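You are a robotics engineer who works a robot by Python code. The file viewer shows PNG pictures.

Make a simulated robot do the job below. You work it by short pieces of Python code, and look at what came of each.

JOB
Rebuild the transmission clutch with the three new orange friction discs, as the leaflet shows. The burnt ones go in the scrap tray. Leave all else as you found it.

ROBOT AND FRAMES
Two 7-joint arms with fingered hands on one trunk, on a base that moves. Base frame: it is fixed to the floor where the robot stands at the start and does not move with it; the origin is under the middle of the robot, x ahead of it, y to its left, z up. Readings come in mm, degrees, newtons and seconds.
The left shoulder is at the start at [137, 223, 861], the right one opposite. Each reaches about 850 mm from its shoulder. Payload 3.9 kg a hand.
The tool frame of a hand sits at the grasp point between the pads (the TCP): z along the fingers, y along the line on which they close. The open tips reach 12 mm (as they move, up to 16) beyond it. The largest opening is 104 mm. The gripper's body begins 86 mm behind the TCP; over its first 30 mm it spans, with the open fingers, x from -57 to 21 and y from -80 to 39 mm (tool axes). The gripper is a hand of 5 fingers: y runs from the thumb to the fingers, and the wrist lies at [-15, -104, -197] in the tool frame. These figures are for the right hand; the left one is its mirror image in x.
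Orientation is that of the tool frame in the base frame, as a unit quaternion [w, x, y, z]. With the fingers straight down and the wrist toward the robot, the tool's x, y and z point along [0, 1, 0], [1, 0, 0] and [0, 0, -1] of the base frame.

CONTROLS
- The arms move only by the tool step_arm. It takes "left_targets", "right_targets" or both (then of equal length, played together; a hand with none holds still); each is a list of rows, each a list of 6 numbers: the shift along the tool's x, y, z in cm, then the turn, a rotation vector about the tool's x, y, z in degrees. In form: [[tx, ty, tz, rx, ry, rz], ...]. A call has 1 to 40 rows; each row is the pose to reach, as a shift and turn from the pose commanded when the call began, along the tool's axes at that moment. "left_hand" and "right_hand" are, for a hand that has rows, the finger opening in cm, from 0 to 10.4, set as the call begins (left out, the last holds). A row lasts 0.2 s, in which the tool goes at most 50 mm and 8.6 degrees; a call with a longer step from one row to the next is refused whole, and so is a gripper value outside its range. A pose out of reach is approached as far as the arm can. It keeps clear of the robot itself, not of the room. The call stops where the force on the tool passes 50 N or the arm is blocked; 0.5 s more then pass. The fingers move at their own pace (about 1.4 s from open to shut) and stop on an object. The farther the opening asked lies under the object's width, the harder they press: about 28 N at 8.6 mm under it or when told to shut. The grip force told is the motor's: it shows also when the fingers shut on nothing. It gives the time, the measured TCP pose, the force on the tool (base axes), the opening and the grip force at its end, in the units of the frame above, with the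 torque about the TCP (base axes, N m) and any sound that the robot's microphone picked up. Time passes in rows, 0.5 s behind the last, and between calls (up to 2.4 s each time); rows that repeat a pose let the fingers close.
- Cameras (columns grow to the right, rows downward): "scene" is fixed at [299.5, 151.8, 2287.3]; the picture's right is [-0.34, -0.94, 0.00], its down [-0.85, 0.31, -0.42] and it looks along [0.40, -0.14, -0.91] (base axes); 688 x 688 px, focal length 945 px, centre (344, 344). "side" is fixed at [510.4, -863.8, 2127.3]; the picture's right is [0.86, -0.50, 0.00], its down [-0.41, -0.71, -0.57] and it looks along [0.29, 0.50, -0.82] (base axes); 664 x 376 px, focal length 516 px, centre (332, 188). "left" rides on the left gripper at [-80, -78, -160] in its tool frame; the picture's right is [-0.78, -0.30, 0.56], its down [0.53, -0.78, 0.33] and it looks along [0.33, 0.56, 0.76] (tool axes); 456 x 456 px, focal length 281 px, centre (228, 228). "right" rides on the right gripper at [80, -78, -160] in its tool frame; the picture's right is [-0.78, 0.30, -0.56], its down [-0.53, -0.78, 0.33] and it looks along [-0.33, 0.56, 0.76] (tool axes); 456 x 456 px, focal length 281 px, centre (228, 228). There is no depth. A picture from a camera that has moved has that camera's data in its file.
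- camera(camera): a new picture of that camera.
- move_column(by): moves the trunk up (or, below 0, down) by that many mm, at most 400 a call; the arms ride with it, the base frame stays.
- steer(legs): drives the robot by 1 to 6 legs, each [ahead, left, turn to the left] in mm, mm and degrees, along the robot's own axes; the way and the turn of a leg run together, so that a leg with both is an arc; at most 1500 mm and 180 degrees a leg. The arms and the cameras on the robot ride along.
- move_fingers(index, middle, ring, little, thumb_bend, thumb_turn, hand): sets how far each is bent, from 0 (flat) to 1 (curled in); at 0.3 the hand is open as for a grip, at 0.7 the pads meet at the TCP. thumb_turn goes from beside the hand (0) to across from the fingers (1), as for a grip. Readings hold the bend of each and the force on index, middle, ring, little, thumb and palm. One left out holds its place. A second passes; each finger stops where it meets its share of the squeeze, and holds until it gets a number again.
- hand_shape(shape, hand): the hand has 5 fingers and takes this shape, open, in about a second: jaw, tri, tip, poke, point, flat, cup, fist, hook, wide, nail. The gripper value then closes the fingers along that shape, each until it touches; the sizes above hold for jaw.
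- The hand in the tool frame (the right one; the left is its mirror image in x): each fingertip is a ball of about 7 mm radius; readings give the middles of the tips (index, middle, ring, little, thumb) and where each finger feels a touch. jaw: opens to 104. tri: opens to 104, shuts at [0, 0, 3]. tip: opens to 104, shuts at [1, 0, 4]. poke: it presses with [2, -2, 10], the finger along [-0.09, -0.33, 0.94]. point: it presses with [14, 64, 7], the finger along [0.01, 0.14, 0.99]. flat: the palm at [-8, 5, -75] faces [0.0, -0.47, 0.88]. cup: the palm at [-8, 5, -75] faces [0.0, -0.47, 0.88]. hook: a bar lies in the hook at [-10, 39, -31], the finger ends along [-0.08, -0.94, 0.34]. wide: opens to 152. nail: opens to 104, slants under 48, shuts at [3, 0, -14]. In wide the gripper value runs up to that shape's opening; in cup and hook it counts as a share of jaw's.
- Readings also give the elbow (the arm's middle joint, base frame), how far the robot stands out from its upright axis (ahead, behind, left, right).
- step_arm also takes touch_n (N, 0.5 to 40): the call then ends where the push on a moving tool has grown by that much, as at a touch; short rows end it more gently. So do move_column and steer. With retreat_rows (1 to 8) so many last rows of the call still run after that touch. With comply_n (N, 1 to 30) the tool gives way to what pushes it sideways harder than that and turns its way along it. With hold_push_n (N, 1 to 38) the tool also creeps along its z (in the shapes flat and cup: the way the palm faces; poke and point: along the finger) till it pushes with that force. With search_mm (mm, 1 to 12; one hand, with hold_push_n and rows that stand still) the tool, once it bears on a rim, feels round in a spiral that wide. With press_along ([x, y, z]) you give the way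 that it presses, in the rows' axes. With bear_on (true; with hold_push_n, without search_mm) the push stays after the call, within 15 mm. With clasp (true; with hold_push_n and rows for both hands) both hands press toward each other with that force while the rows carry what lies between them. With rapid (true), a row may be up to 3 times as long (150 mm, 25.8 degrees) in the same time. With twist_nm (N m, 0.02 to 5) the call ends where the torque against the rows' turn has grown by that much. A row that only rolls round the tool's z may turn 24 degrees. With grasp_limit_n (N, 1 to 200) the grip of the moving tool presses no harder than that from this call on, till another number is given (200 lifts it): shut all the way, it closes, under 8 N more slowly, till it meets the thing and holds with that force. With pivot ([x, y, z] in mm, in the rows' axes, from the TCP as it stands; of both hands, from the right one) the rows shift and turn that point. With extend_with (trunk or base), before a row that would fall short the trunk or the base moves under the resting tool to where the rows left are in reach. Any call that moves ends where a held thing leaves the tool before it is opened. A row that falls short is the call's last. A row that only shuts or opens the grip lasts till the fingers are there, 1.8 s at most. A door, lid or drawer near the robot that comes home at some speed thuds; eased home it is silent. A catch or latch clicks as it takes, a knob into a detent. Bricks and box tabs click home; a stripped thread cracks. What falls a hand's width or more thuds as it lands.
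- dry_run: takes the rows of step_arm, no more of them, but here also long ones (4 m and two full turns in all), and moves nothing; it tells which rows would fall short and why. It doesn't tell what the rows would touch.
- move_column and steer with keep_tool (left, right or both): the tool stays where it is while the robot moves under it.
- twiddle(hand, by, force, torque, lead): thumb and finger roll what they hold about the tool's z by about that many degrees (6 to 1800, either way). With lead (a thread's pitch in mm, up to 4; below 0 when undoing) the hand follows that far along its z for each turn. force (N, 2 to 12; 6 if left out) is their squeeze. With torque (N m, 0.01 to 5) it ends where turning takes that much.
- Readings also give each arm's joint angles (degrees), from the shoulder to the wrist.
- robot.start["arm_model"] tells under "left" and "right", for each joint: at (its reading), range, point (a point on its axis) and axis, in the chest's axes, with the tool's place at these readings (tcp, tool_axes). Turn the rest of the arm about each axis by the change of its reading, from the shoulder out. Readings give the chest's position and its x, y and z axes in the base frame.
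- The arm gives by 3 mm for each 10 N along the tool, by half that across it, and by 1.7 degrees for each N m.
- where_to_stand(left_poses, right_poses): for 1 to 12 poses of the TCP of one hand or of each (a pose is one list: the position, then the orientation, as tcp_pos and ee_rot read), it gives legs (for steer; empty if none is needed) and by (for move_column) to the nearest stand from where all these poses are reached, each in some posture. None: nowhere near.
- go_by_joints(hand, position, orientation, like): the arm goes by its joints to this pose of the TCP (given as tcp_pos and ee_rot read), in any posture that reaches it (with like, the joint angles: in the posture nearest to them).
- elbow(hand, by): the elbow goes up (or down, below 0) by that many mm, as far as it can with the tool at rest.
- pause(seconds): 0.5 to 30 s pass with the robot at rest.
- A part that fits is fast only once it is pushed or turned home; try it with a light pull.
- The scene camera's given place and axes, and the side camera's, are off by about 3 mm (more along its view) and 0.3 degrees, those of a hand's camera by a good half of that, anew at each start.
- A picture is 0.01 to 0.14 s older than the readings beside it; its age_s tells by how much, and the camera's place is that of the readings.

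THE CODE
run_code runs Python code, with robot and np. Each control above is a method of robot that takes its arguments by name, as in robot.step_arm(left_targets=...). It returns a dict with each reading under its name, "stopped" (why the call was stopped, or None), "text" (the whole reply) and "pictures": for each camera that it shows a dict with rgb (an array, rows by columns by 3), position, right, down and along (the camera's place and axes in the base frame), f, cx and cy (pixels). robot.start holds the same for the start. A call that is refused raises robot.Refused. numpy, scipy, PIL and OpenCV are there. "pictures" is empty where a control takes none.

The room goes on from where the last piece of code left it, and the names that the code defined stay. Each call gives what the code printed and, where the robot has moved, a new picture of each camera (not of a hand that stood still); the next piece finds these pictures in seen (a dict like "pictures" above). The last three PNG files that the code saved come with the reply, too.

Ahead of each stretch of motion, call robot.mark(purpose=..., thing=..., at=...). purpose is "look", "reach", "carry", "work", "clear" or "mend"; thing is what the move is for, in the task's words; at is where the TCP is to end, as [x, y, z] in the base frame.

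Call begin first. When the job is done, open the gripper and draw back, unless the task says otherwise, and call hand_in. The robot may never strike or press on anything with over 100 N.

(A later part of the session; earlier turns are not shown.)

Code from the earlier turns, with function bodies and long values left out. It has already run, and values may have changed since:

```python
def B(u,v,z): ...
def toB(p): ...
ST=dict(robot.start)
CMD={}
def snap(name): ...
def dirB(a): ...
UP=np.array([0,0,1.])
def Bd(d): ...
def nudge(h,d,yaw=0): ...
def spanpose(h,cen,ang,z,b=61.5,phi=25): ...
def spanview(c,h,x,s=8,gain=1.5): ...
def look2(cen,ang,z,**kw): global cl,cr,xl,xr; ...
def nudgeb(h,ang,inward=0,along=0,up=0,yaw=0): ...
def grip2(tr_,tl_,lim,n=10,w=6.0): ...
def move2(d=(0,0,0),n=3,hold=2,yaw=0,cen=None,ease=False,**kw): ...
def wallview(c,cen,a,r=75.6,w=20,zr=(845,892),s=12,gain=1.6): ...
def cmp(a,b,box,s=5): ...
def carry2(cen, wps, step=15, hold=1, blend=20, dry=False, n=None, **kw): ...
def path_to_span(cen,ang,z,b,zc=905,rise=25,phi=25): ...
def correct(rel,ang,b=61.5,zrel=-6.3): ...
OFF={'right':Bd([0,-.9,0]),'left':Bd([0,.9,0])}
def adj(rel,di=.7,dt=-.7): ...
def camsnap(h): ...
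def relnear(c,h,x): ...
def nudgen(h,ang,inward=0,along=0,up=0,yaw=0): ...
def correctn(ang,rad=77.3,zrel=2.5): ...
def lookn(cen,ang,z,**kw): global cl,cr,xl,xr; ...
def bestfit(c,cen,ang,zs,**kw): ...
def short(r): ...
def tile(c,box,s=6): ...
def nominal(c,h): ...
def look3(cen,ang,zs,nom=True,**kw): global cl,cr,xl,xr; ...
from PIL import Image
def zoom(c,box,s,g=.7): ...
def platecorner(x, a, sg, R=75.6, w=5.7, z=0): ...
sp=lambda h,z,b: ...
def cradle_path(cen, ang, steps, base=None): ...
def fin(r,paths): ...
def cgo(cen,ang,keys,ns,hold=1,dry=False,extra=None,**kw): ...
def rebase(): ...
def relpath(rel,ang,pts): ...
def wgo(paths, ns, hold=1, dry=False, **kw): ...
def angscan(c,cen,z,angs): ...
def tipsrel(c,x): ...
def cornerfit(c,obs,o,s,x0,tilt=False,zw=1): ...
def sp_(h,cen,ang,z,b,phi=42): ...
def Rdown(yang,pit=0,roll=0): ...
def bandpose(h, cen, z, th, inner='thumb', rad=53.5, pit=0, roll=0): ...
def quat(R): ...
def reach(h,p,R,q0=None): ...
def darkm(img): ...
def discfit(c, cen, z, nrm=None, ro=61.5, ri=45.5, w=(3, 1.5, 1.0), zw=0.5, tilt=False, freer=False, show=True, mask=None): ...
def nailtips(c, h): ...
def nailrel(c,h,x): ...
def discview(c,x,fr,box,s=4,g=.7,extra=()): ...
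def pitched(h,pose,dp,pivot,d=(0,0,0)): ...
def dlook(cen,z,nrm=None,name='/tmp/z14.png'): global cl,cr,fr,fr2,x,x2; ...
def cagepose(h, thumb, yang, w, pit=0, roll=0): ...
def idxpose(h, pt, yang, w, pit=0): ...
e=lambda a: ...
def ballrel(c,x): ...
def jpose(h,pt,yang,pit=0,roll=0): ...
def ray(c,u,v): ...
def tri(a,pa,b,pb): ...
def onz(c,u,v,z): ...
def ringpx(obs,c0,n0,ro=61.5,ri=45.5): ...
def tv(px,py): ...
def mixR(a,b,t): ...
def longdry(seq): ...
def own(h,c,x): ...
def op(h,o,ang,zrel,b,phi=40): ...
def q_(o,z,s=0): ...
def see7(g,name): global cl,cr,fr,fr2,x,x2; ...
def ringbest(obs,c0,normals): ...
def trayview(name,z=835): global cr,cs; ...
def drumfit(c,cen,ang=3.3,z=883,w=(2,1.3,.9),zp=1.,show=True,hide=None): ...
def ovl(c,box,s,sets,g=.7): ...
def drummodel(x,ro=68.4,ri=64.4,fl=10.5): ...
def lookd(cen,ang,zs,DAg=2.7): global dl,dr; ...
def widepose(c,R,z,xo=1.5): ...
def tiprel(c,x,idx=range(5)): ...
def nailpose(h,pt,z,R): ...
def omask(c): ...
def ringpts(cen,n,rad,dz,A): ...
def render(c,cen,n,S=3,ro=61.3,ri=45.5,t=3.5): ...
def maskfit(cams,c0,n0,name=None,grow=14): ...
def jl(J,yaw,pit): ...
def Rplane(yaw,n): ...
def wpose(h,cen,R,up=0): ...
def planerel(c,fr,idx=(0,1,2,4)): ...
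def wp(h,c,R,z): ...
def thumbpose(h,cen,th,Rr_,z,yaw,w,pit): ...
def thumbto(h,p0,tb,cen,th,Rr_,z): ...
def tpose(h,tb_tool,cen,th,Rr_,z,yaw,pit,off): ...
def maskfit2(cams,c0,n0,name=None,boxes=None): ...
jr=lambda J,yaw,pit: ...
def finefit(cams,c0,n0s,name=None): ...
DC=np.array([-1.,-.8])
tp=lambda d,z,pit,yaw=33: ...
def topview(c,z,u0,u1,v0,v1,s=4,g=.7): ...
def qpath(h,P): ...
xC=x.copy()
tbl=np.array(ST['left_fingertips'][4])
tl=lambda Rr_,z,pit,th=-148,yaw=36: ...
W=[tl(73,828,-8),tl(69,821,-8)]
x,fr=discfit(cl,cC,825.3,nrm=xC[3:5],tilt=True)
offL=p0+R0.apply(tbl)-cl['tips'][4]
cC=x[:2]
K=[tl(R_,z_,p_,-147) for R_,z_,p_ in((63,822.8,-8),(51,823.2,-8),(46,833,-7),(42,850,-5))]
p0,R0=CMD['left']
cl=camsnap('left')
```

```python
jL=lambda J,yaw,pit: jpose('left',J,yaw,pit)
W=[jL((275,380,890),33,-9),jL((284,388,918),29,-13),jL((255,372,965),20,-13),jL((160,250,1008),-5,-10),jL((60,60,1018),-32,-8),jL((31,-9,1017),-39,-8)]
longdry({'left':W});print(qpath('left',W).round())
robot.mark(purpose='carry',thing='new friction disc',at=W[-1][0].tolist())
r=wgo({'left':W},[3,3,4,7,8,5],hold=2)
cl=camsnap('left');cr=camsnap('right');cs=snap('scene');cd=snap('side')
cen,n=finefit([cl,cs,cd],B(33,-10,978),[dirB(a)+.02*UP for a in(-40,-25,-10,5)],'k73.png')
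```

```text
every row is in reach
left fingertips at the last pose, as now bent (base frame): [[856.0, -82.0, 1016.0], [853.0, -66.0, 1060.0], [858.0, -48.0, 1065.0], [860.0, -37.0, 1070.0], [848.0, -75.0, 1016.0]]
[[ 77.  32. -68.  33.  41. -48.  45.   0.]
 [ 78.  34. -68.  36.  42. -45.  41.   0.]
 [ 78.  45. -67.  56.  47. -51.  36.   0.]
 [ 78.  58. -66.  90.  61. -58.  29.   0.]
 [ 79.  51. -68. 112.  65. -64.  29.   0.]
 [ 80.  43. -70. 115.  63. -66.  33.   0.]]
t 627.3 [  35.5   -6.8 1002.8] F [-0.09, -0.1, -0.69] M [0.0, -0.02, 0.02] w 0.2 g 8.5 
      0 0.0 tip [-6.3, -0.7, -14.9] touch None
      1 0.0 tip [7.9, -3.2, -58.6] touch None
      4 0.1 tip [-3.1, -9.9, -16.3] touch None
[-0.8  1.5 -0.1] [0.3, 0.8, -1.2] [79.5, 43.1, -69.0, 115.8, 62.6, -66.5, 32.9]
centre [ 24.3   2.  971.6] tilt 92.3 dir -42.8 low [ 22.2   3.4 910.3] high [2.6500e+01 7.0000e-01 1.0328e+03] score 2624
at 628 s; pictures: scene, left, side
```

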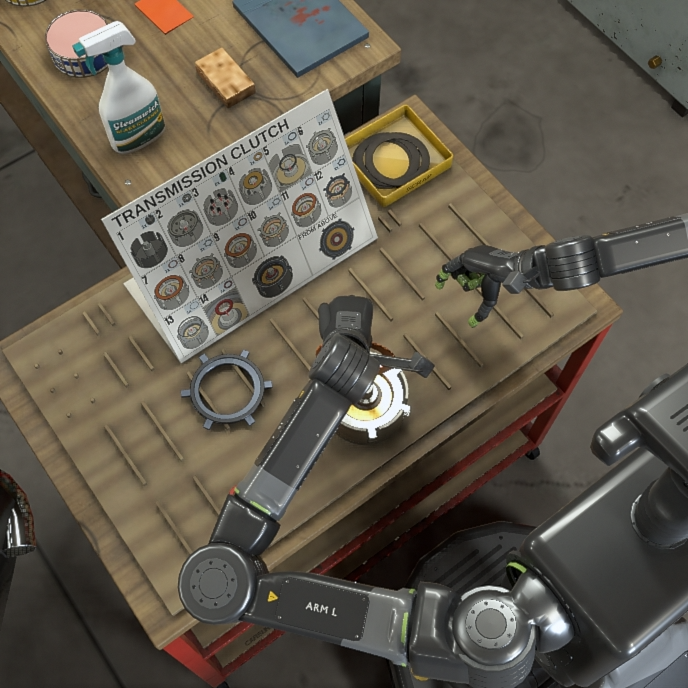

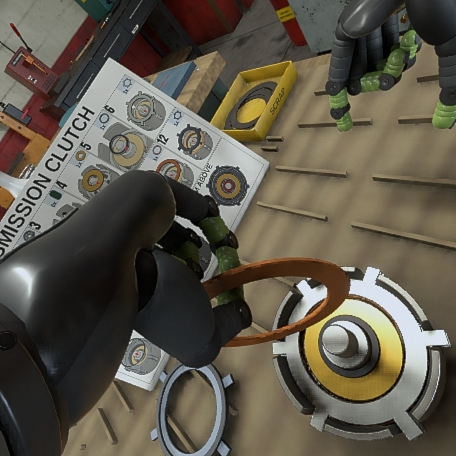

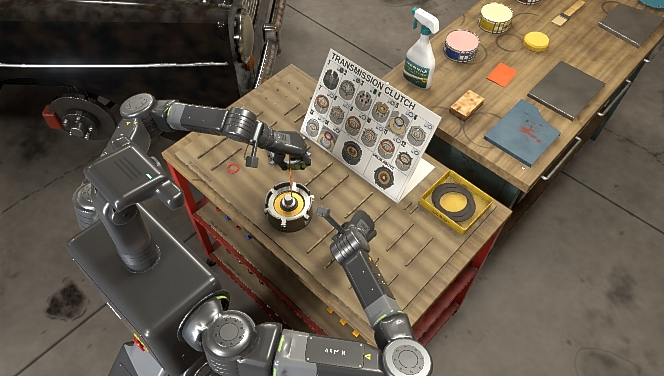

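```python
aL=-27.3;eL=np.array([np.cos(np.radians(aL)),np.sin(np.radians(aL))]);nL=np.array([-eL[1],eL[0]])
def jd(d,z,yaw,pit,lat=-3.5): 
    q=DC+d*eL+lat*nL+[.8,-1.5];return jL((q[0],q[1],z),yaw,pit)
W=[jd(61,1003,-26,-8),jd(64,990,-24,-8)]
robot.mark(purpose='carry',thing='new friction disc',at=jd(-26,906,-27,-12)[0].tolist())
r=wgo({'left':W},[4,3],hold=1)
cl=camsnap('left');cr=camsnap('right');cs=snap('scene');cd=snap('side')
cen,n=finefit([cl,cr,cd],B(46,-25,944),[dirB(a)+.01*UP for a in(-35,-25)])
Image.fromarray(np.hstack([zoom(cl,(156,156,456,456),3),zoom(cr,(0,60,300,360),3)])).save('k74.png')
```

```text
t 629.5 [ 59.2 -31.7 975.2] F None M [0.02, 0.0, -0.03] w 0.2 g 8.1 
      0 0.0 tip [-6.3, -0.7, -14.9] touch None
      1 0.1 tip [7.9, -3.2, -58.6] touch None
      4 0.0 tip [-3.1, -9.9, -16.3] touch None
[-1.   1.  -0.7] [0.0, -0.4, -0.2] [77.5, 34.8, -72.0, 112.7, 47.3, -74.0, 51.2]
centre [ 41.6 -26.8 946.1] tilt 92.9 dir -30.1 low [ 38.7 -25.7 884.9] high [  44.5  -28.  1007.3] score 4057
at 630 s; pictures: scene, left, side, k74.png
```

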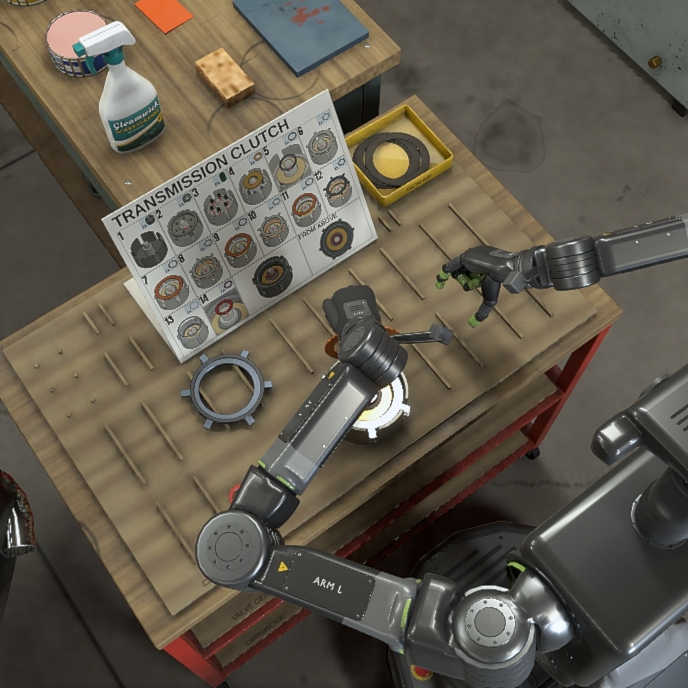

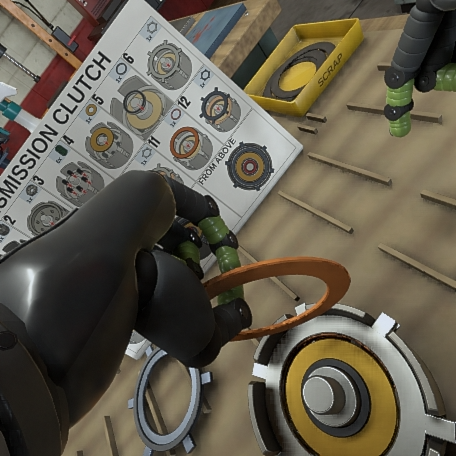

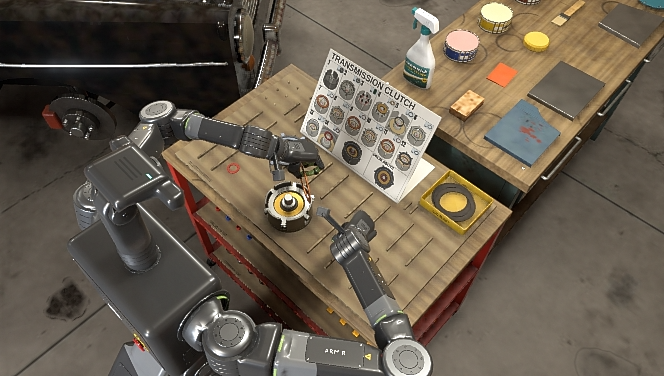

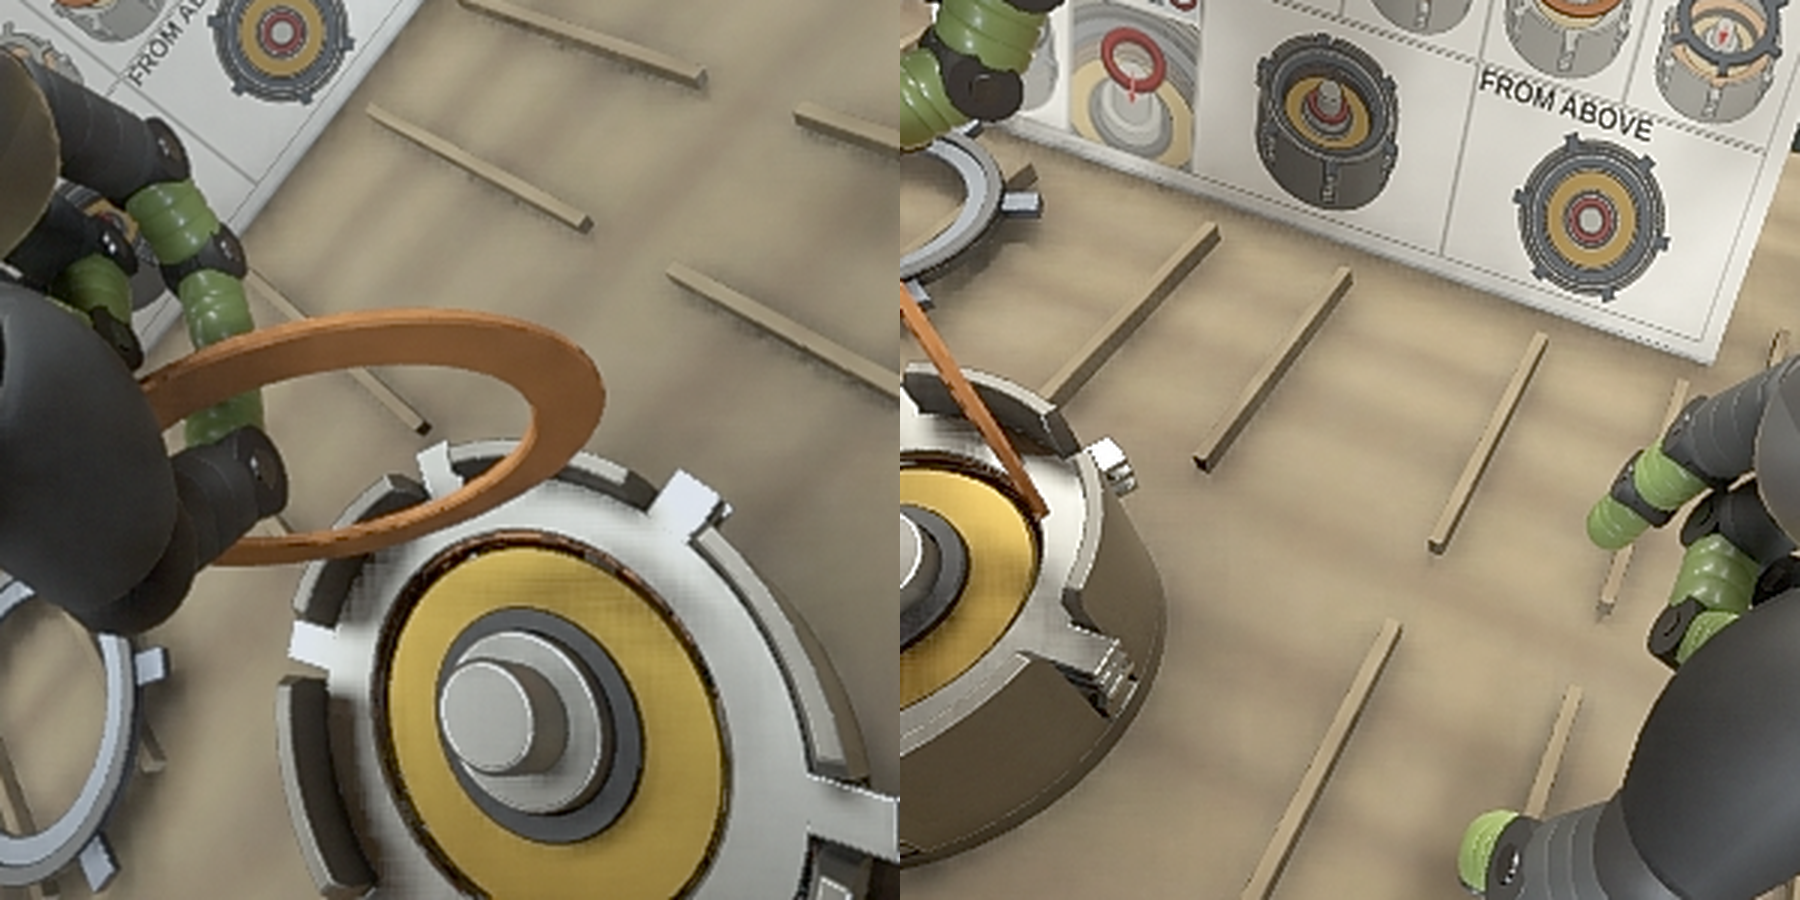

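```python
W=[jd(70,984,-24,-8,0),jd(70,976,-24,-8,0),jd(57,969,-24,-8,0),jd(33,956,-25,-8,0),jd(10,940,-26,-9,0)]
r=wgo({'left':W},[2,2,2,3,3],hold=0)
cl=camsnap('left');cr=camsnap('right');cs=snap('scene');cd=snap('side')
cen,n=finefit([cl,cr,cd],B(15,-9,916),[dirB(a)+.75*UP for a in(-35,-20)])
Image.fromarray(np.hstack([zoom(cl,(156,156,456,456),3),zoom(cr,(0,60,300,360),3)])).save('k75.png')
```

```text
t 634.9 [ 14.8  -3.3 925.2] F None M [0.02, 0.03, 0.01] w 0.2 g 8.2 
      0 0.0 tip [-6.3, -0.7, -14.9] touch None
      1 0.1 tip [7.9, -3.2, -58.6] touch None
      4 0.2 tip [-3.1, -9.9, -16.3] touch None
[ 0.7  1.8 -0.8] [-0.9, -0.3, -0.8] [70.4, 43.5, -75.1, 123.6, 39.2, -69.5, 54.9]
centre [  4.6  -2.8 917.3] tilt 65.1 dir -30.5 low [ 26.8 -16.  861.7] high [-17.6  10.4 972.9] score 2113
at 635 s; pictures: scene, left, side, k75.png
```

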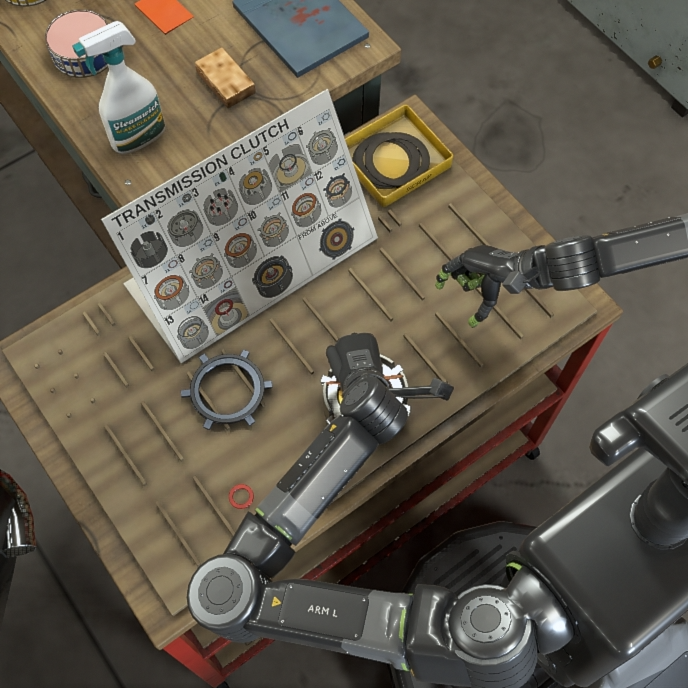

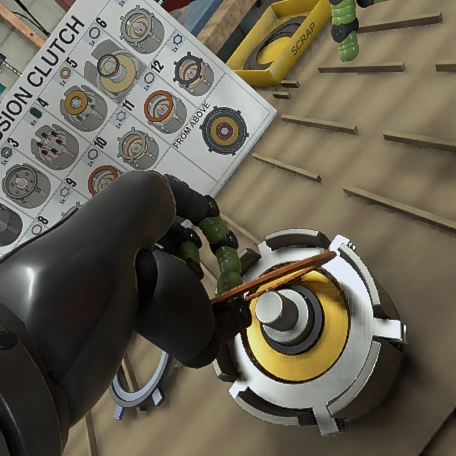

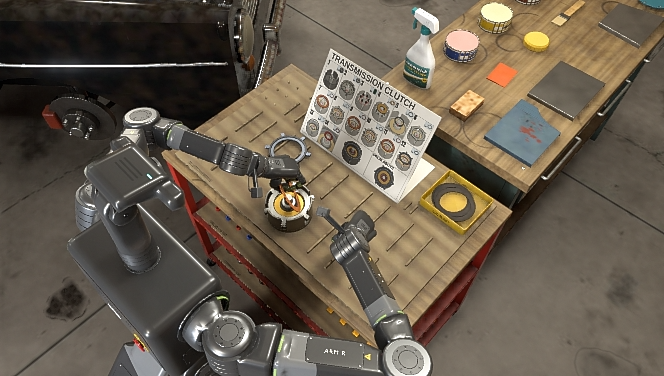

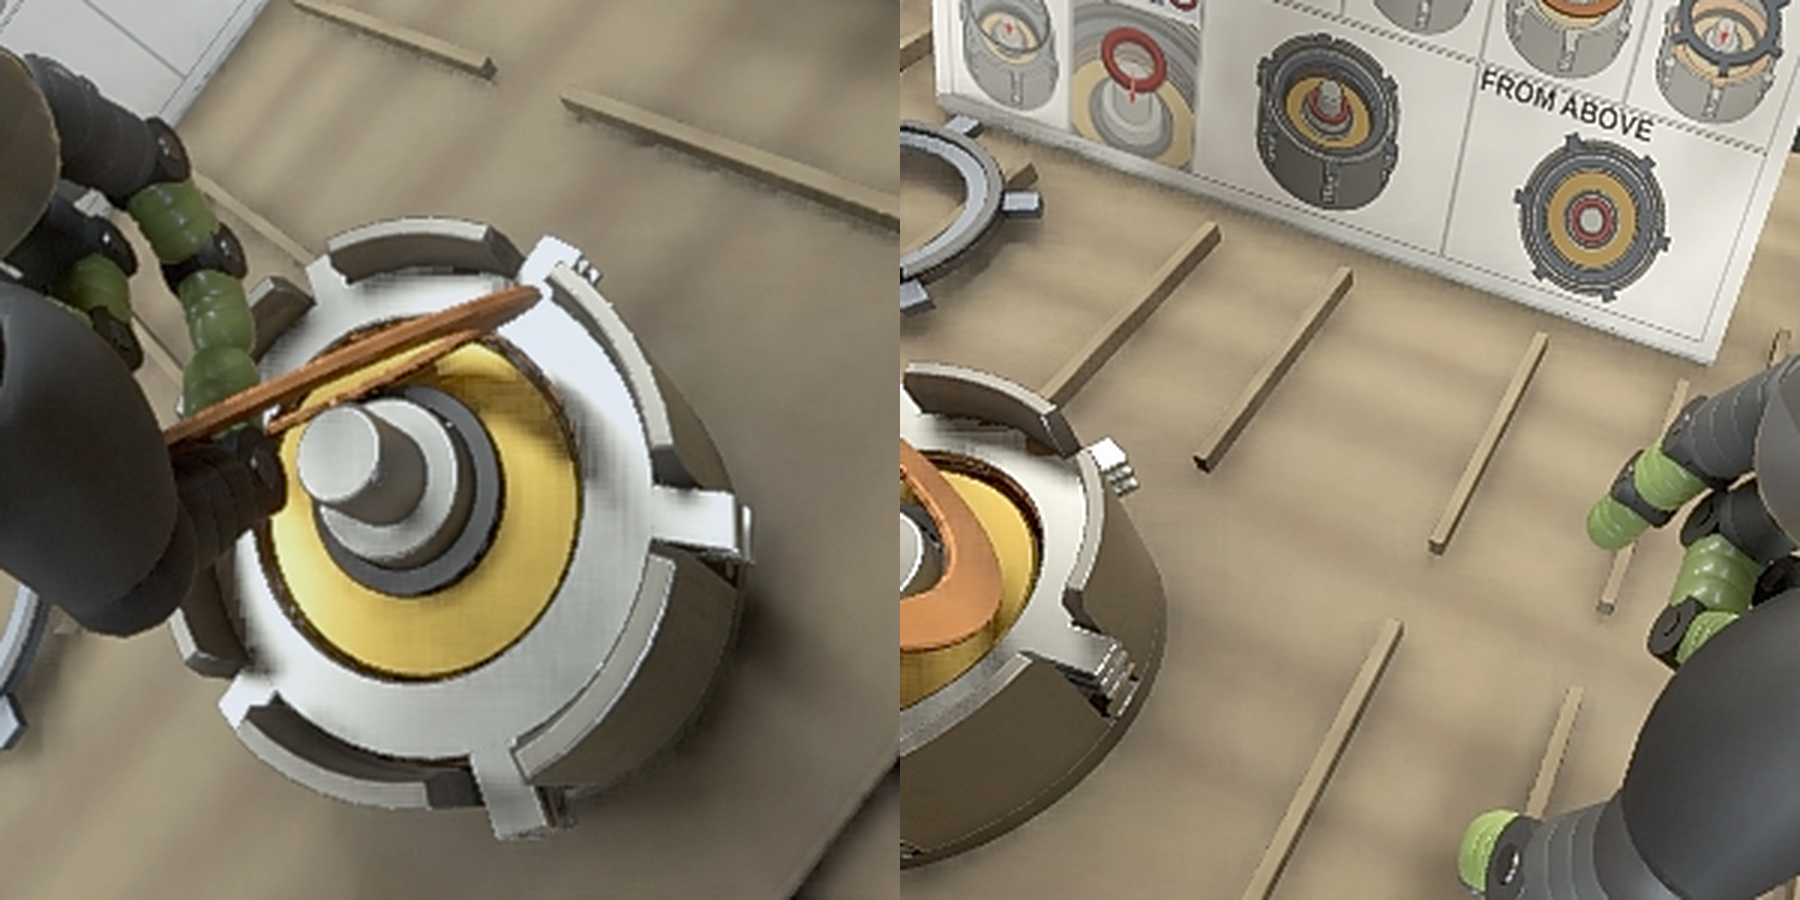

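```python
W=[jd(-14,922,-27,-10,-1.5),jd(-33,906,-27,-13,-2)]
r=wgo({'left':W},[3,3],hold=0)
cl=camsnap('left');cr=camsnap('right');cs=snap('scene');cd=snap('side')
cen,n=finefit([cl,cr,cd],B(-14,5,895),[dirB(a)*.6+UP for a in(-35,-20)])
Image.fromarray(np.hstack([zoom(cl,(156,120,456,420),3),zoom(cd,(250,155,340,245),10)])).save('k76.png')
```

```text
t 636.5 [-25.4  14.1 891.1] F None M [-0.01, 0.0, 0.03] w 0.2 g 8.3 
      0 0.0 tip [-6.3, -0.7, -14.9] touch None
      1 0.0 tip [7.9, -3.2, -58.6] touch None
      4 0.3 tip [-3.1, -9.9, -16.3] touch None
[-1.2  1.7 -1.2] [-0.6, 0.3, -1.5] [61.4, 50.6, -76.7, 132.1, 26.5, -64.7, 59.0]
centre [ -8.5   3.4 892.8] tilt 30.6 dir -26.3 low [ 38.7 -20.1 861.6] high [-55.8  26.8 923.9] score 4468
at 637 s; pictures: scene, left, side, k76.png
```

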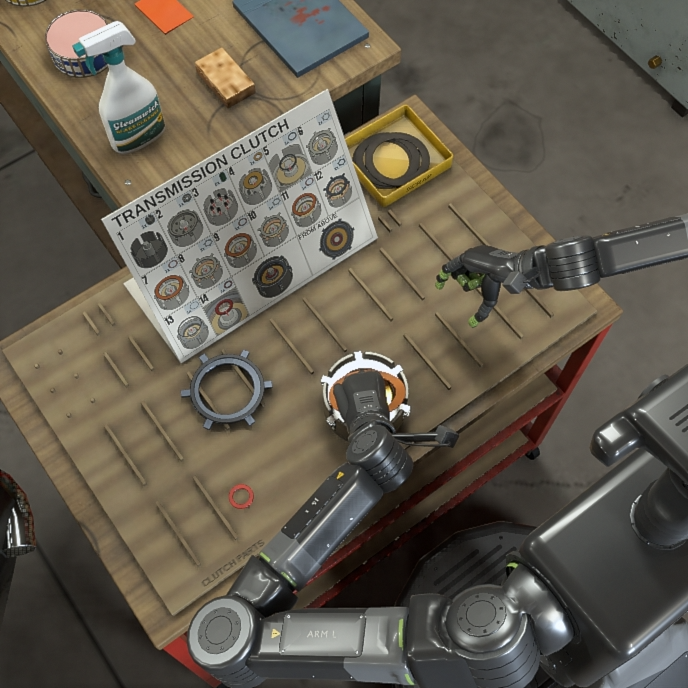

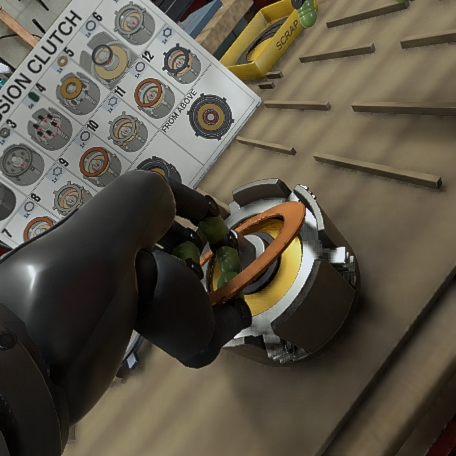

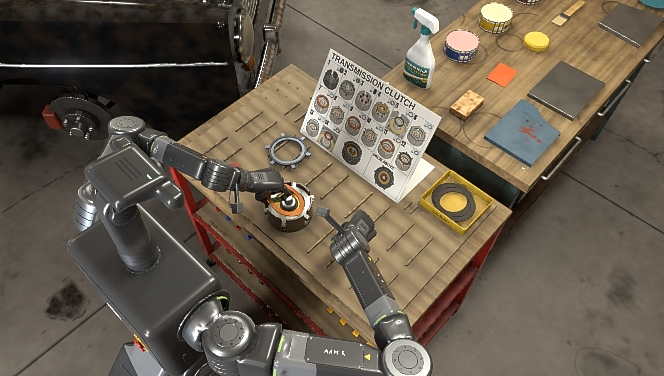

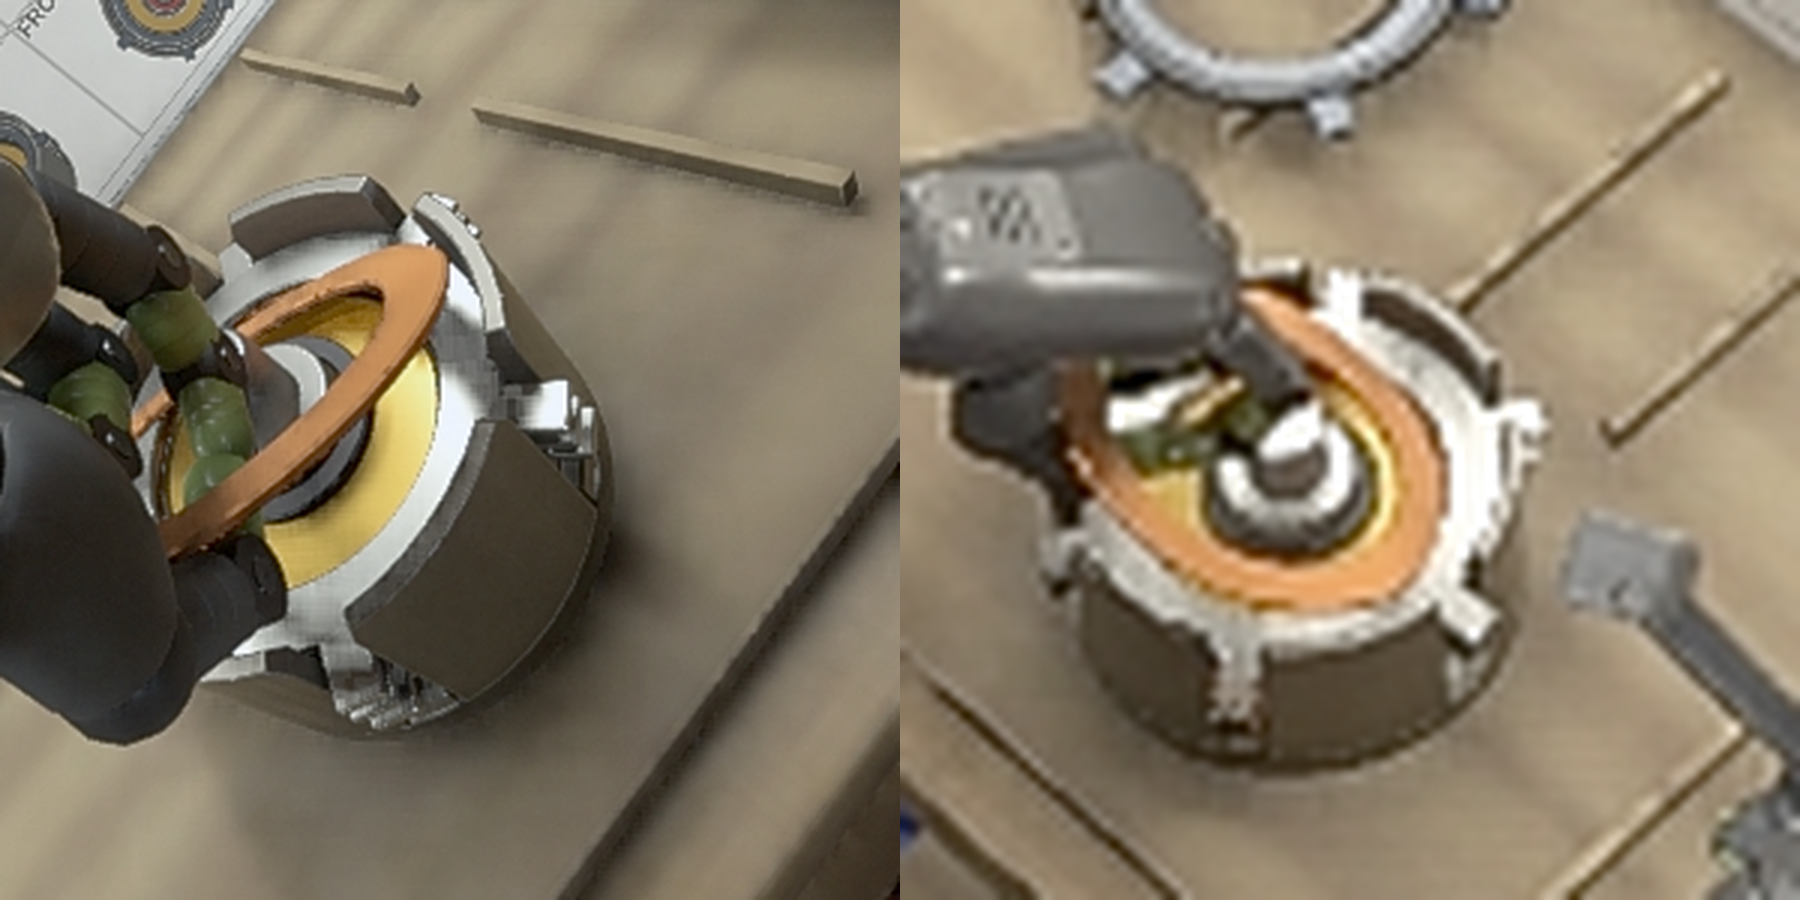

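```python
tbl=np.array([-1.0,-29.2,-15.3]);oL=OFF['left']+Bd((1,-1.7,1.2))
tq=lambda d,z,pit,yaw=-27.3: tpose('left',tbl,DC,152.7,d,z,yaw,pit,oL)
print(toB(CMD['left'][0]+CMD['left'][1].apply(tbl)-oL))
W=[tq(67,898.5,-15),tq(83,897.5,-18),tq(95,896,-21)]
print(qpath('left',W).round())
robot.mark(purpose='carry',thing='new friction disc',at=W[-1][0].tolist())
r=wgo({'left':W},[2,2,2],hold=2,left_hand=4.2)
cl=camsnap('left');cr=camsnap('right');cs=snap('scene');cd=snap('side')
Image.fromarray(np.hstack([zoom(cl,(156,120,456,420),3),zoom(cd,(250,155,340,245),10)])).save('k77.png')
```

```text
[-54.04382726  26.74369402 899.50581758]
[[ 60.  52. -77. 133.  23. -63.  60.   0.]
 [ 56.  55. -77. 137.  17. -61.  63.   0.]
 [ 53.  58. -77. 140.  11. -59.  65.   0.]]
t 639.0 [-54.8  28.  891.6] F [-0.36, -0.34, 0.11] M [0.02, -0.02, -0.01] w 43.1 g 0.1 
      0 0.1 tip [-0.8, 28.1, -13.6] touch None
      1 0.0 tip [8.8, -3.8, -48.4] touch None
      4 0.1 tip [-0.9, -29.0, -15.0] touch None
[ 0.1  0.2 -1.7] [0.1, 0.4, -0.1] [53.1, 58.3, -77.4, 139.6, 9.9, -58.6, 65.5]
at 639 s; pictures: scene, left, side, k77.png
```

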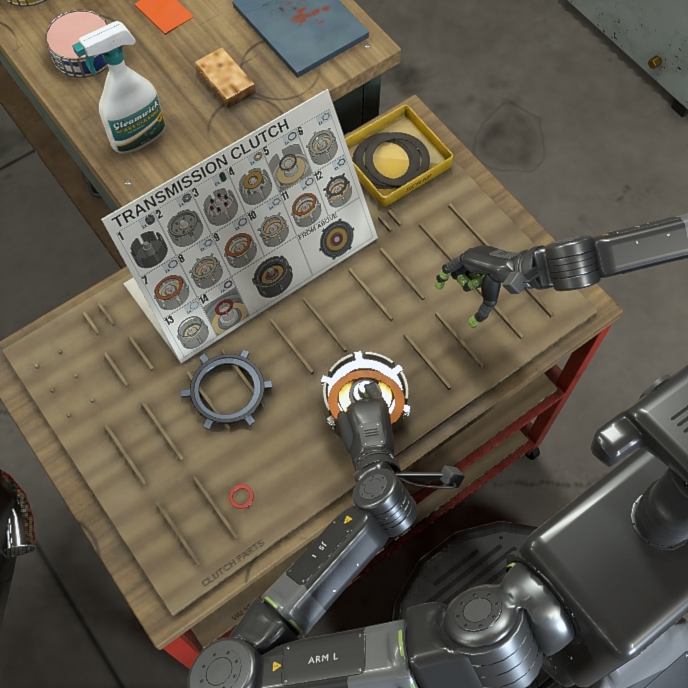

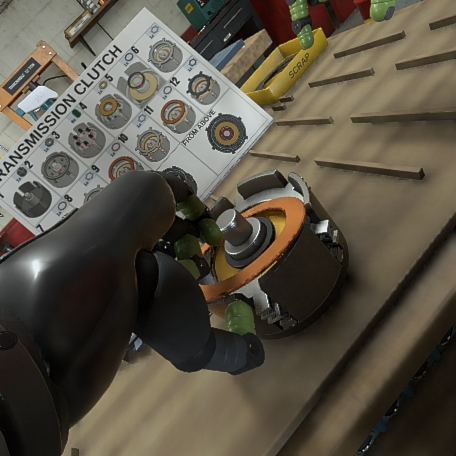

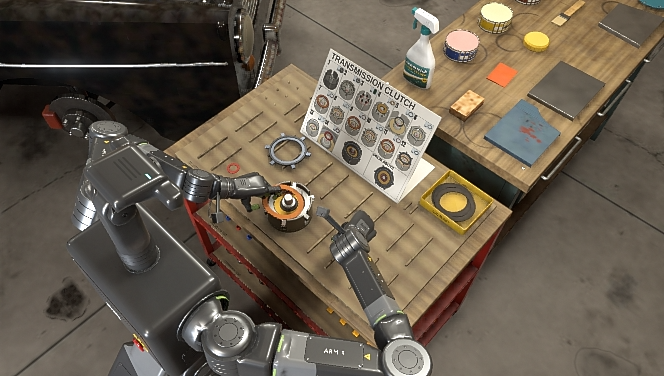

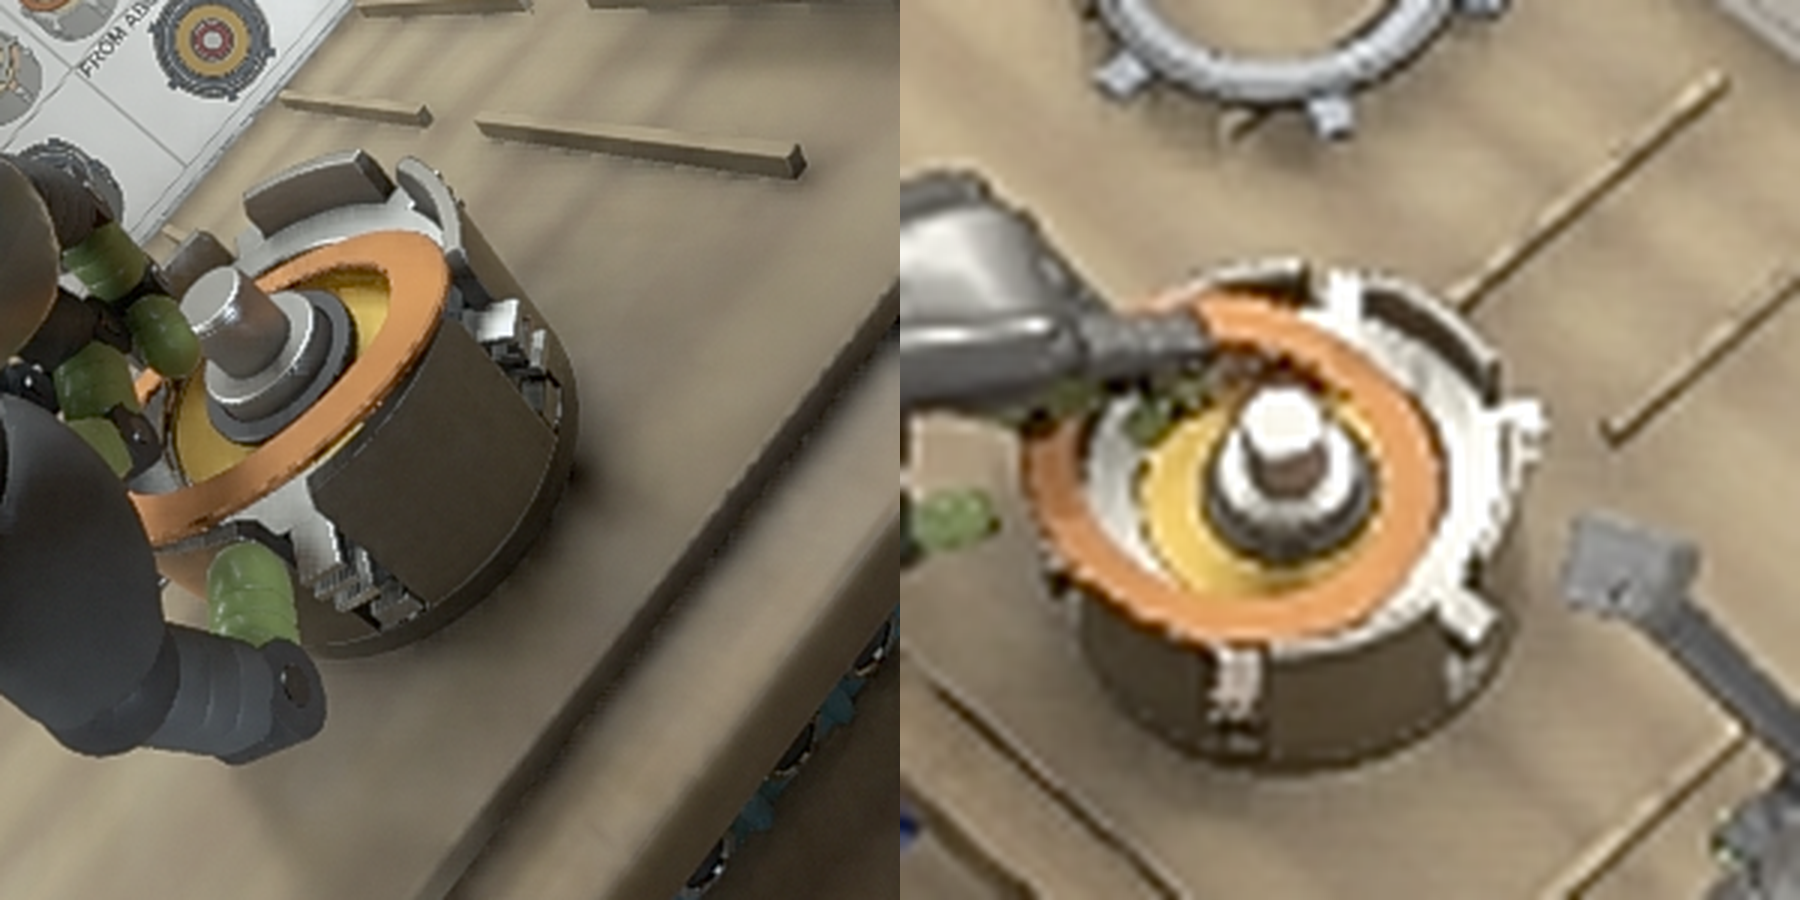

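```python
cen,n=finefit([cl,cs,cd],B(-14,6,881),[dirB(a)*.32+UP for a in(-27,)])
nb=np.array([n@dirB(0),n@dirB(90)])/n[2]
x,fr=discfit(cl,toB(cen)[:2],toB(cen)[2]+1.75,nrm=nb,tilt=True,w=(2,1.3,.9))
planerel(cl,fr,(0,1,4))
o,nn,e1,e2=fr
for a in(-27,62,152,242): print(a,toB(o+61.5*(np.cos(np.radians(a))*e1+np.sin(np.radians(a))*e2)).round(1))
xd=drumfit(cl,(-1,-.8),2.8)
Image.fromarray(discview(cl,x,fr,(176,150,376,350),5,extra=[cl['tips'][0],cl['tips'][4]])).save('k78.png')
```

```text
centre [-15.6   7.9 881.1] tilt 15.6 dir -39.7 low [ 29.9 -29.8 864.6] high [-61.1  45.5 897.7] score 6923
disc [-16.1   7.9 882.5] slope [ 12.1 -10.4] r [61.5 45.5] n 95 mad 0.35
  tip 0 R 31.1 th 149.5 above top 26.1 [-37.   17.9 915.8]
  tip 1 R 78.2 th 143.1 above top 34.9 [-70.2  45.7 937. ]
  tip 4 R 78.1 th 152.0 above top -6.3 [-84.9  42.6 896.7]
-27 [ 37.5 -17.6 866.5]
62 [ 12.2  62.4 886.4]
152 [-69.3  34.3 898.5]
242 [-44.4 -46.6 878.5]
drum [ -1.4  -1.3 882.7   1.8] n 46 mad 0.33
at 639 s; pictures: k78.png
```

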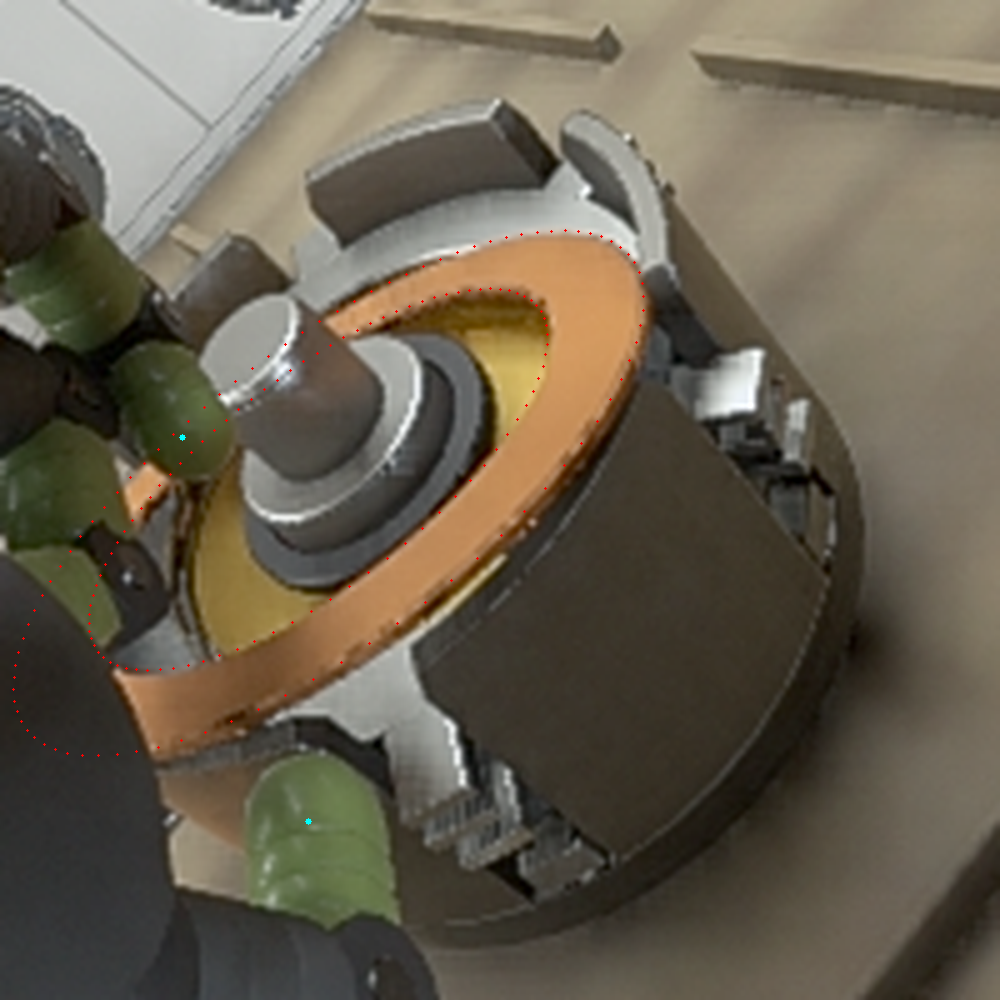

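```python
p0,R0=CMD['left'];tbl=np.array(ST['left_fingertips'][4]);oL=p0+R0.apply(tbl)-cl['tips'][4];print(oL.round(1))
DC=np.array([-1.2,-1.1])
W=[tq(85,898,-22),tq(79,896.3,-22.5),tq(75,894.5,-23),tq(71.5,891.3,-23.5),tq(67.5,888.5,-24)]
robot.mark(purpose='work',thing='new friction disc',at=W[-1][0].tolist())
r=wgo({'left':W},[2,2,1,1,2],hold=0,touch_n=3.5)
cl=camsnap('left');cr=camsnap('right');cs=snap('scene');cd=snap('side')
Image.fromarray(np.hstack([zoom(cl,(156,120,456,420),3),zoom(cd,(250,155,340,245),10)])).save('k79.png')
```

```text
[ 0.9 -0.4  0.2]
t 641.0 [-31.   16.1 885.3] F None M [-0.01, 0.0, -0.02] w 43.1 g 0.0 
      0 0.1 tip [-0.8, 28.1, -13.6] touch None
      1 0.0 tip [8.8, -3.8, -48.4] touch None
      4 0.0 tip [-0.9, -29.0, -15.0] touch None
[ 0.   1.1 -1.5] [0.1, 0.3, 0.7] [51.5, 55.0, -76.8, 134.9, 5.6, -55.8, 66.1]
at 641 s; pictures: scene, left, side, k79.png
```

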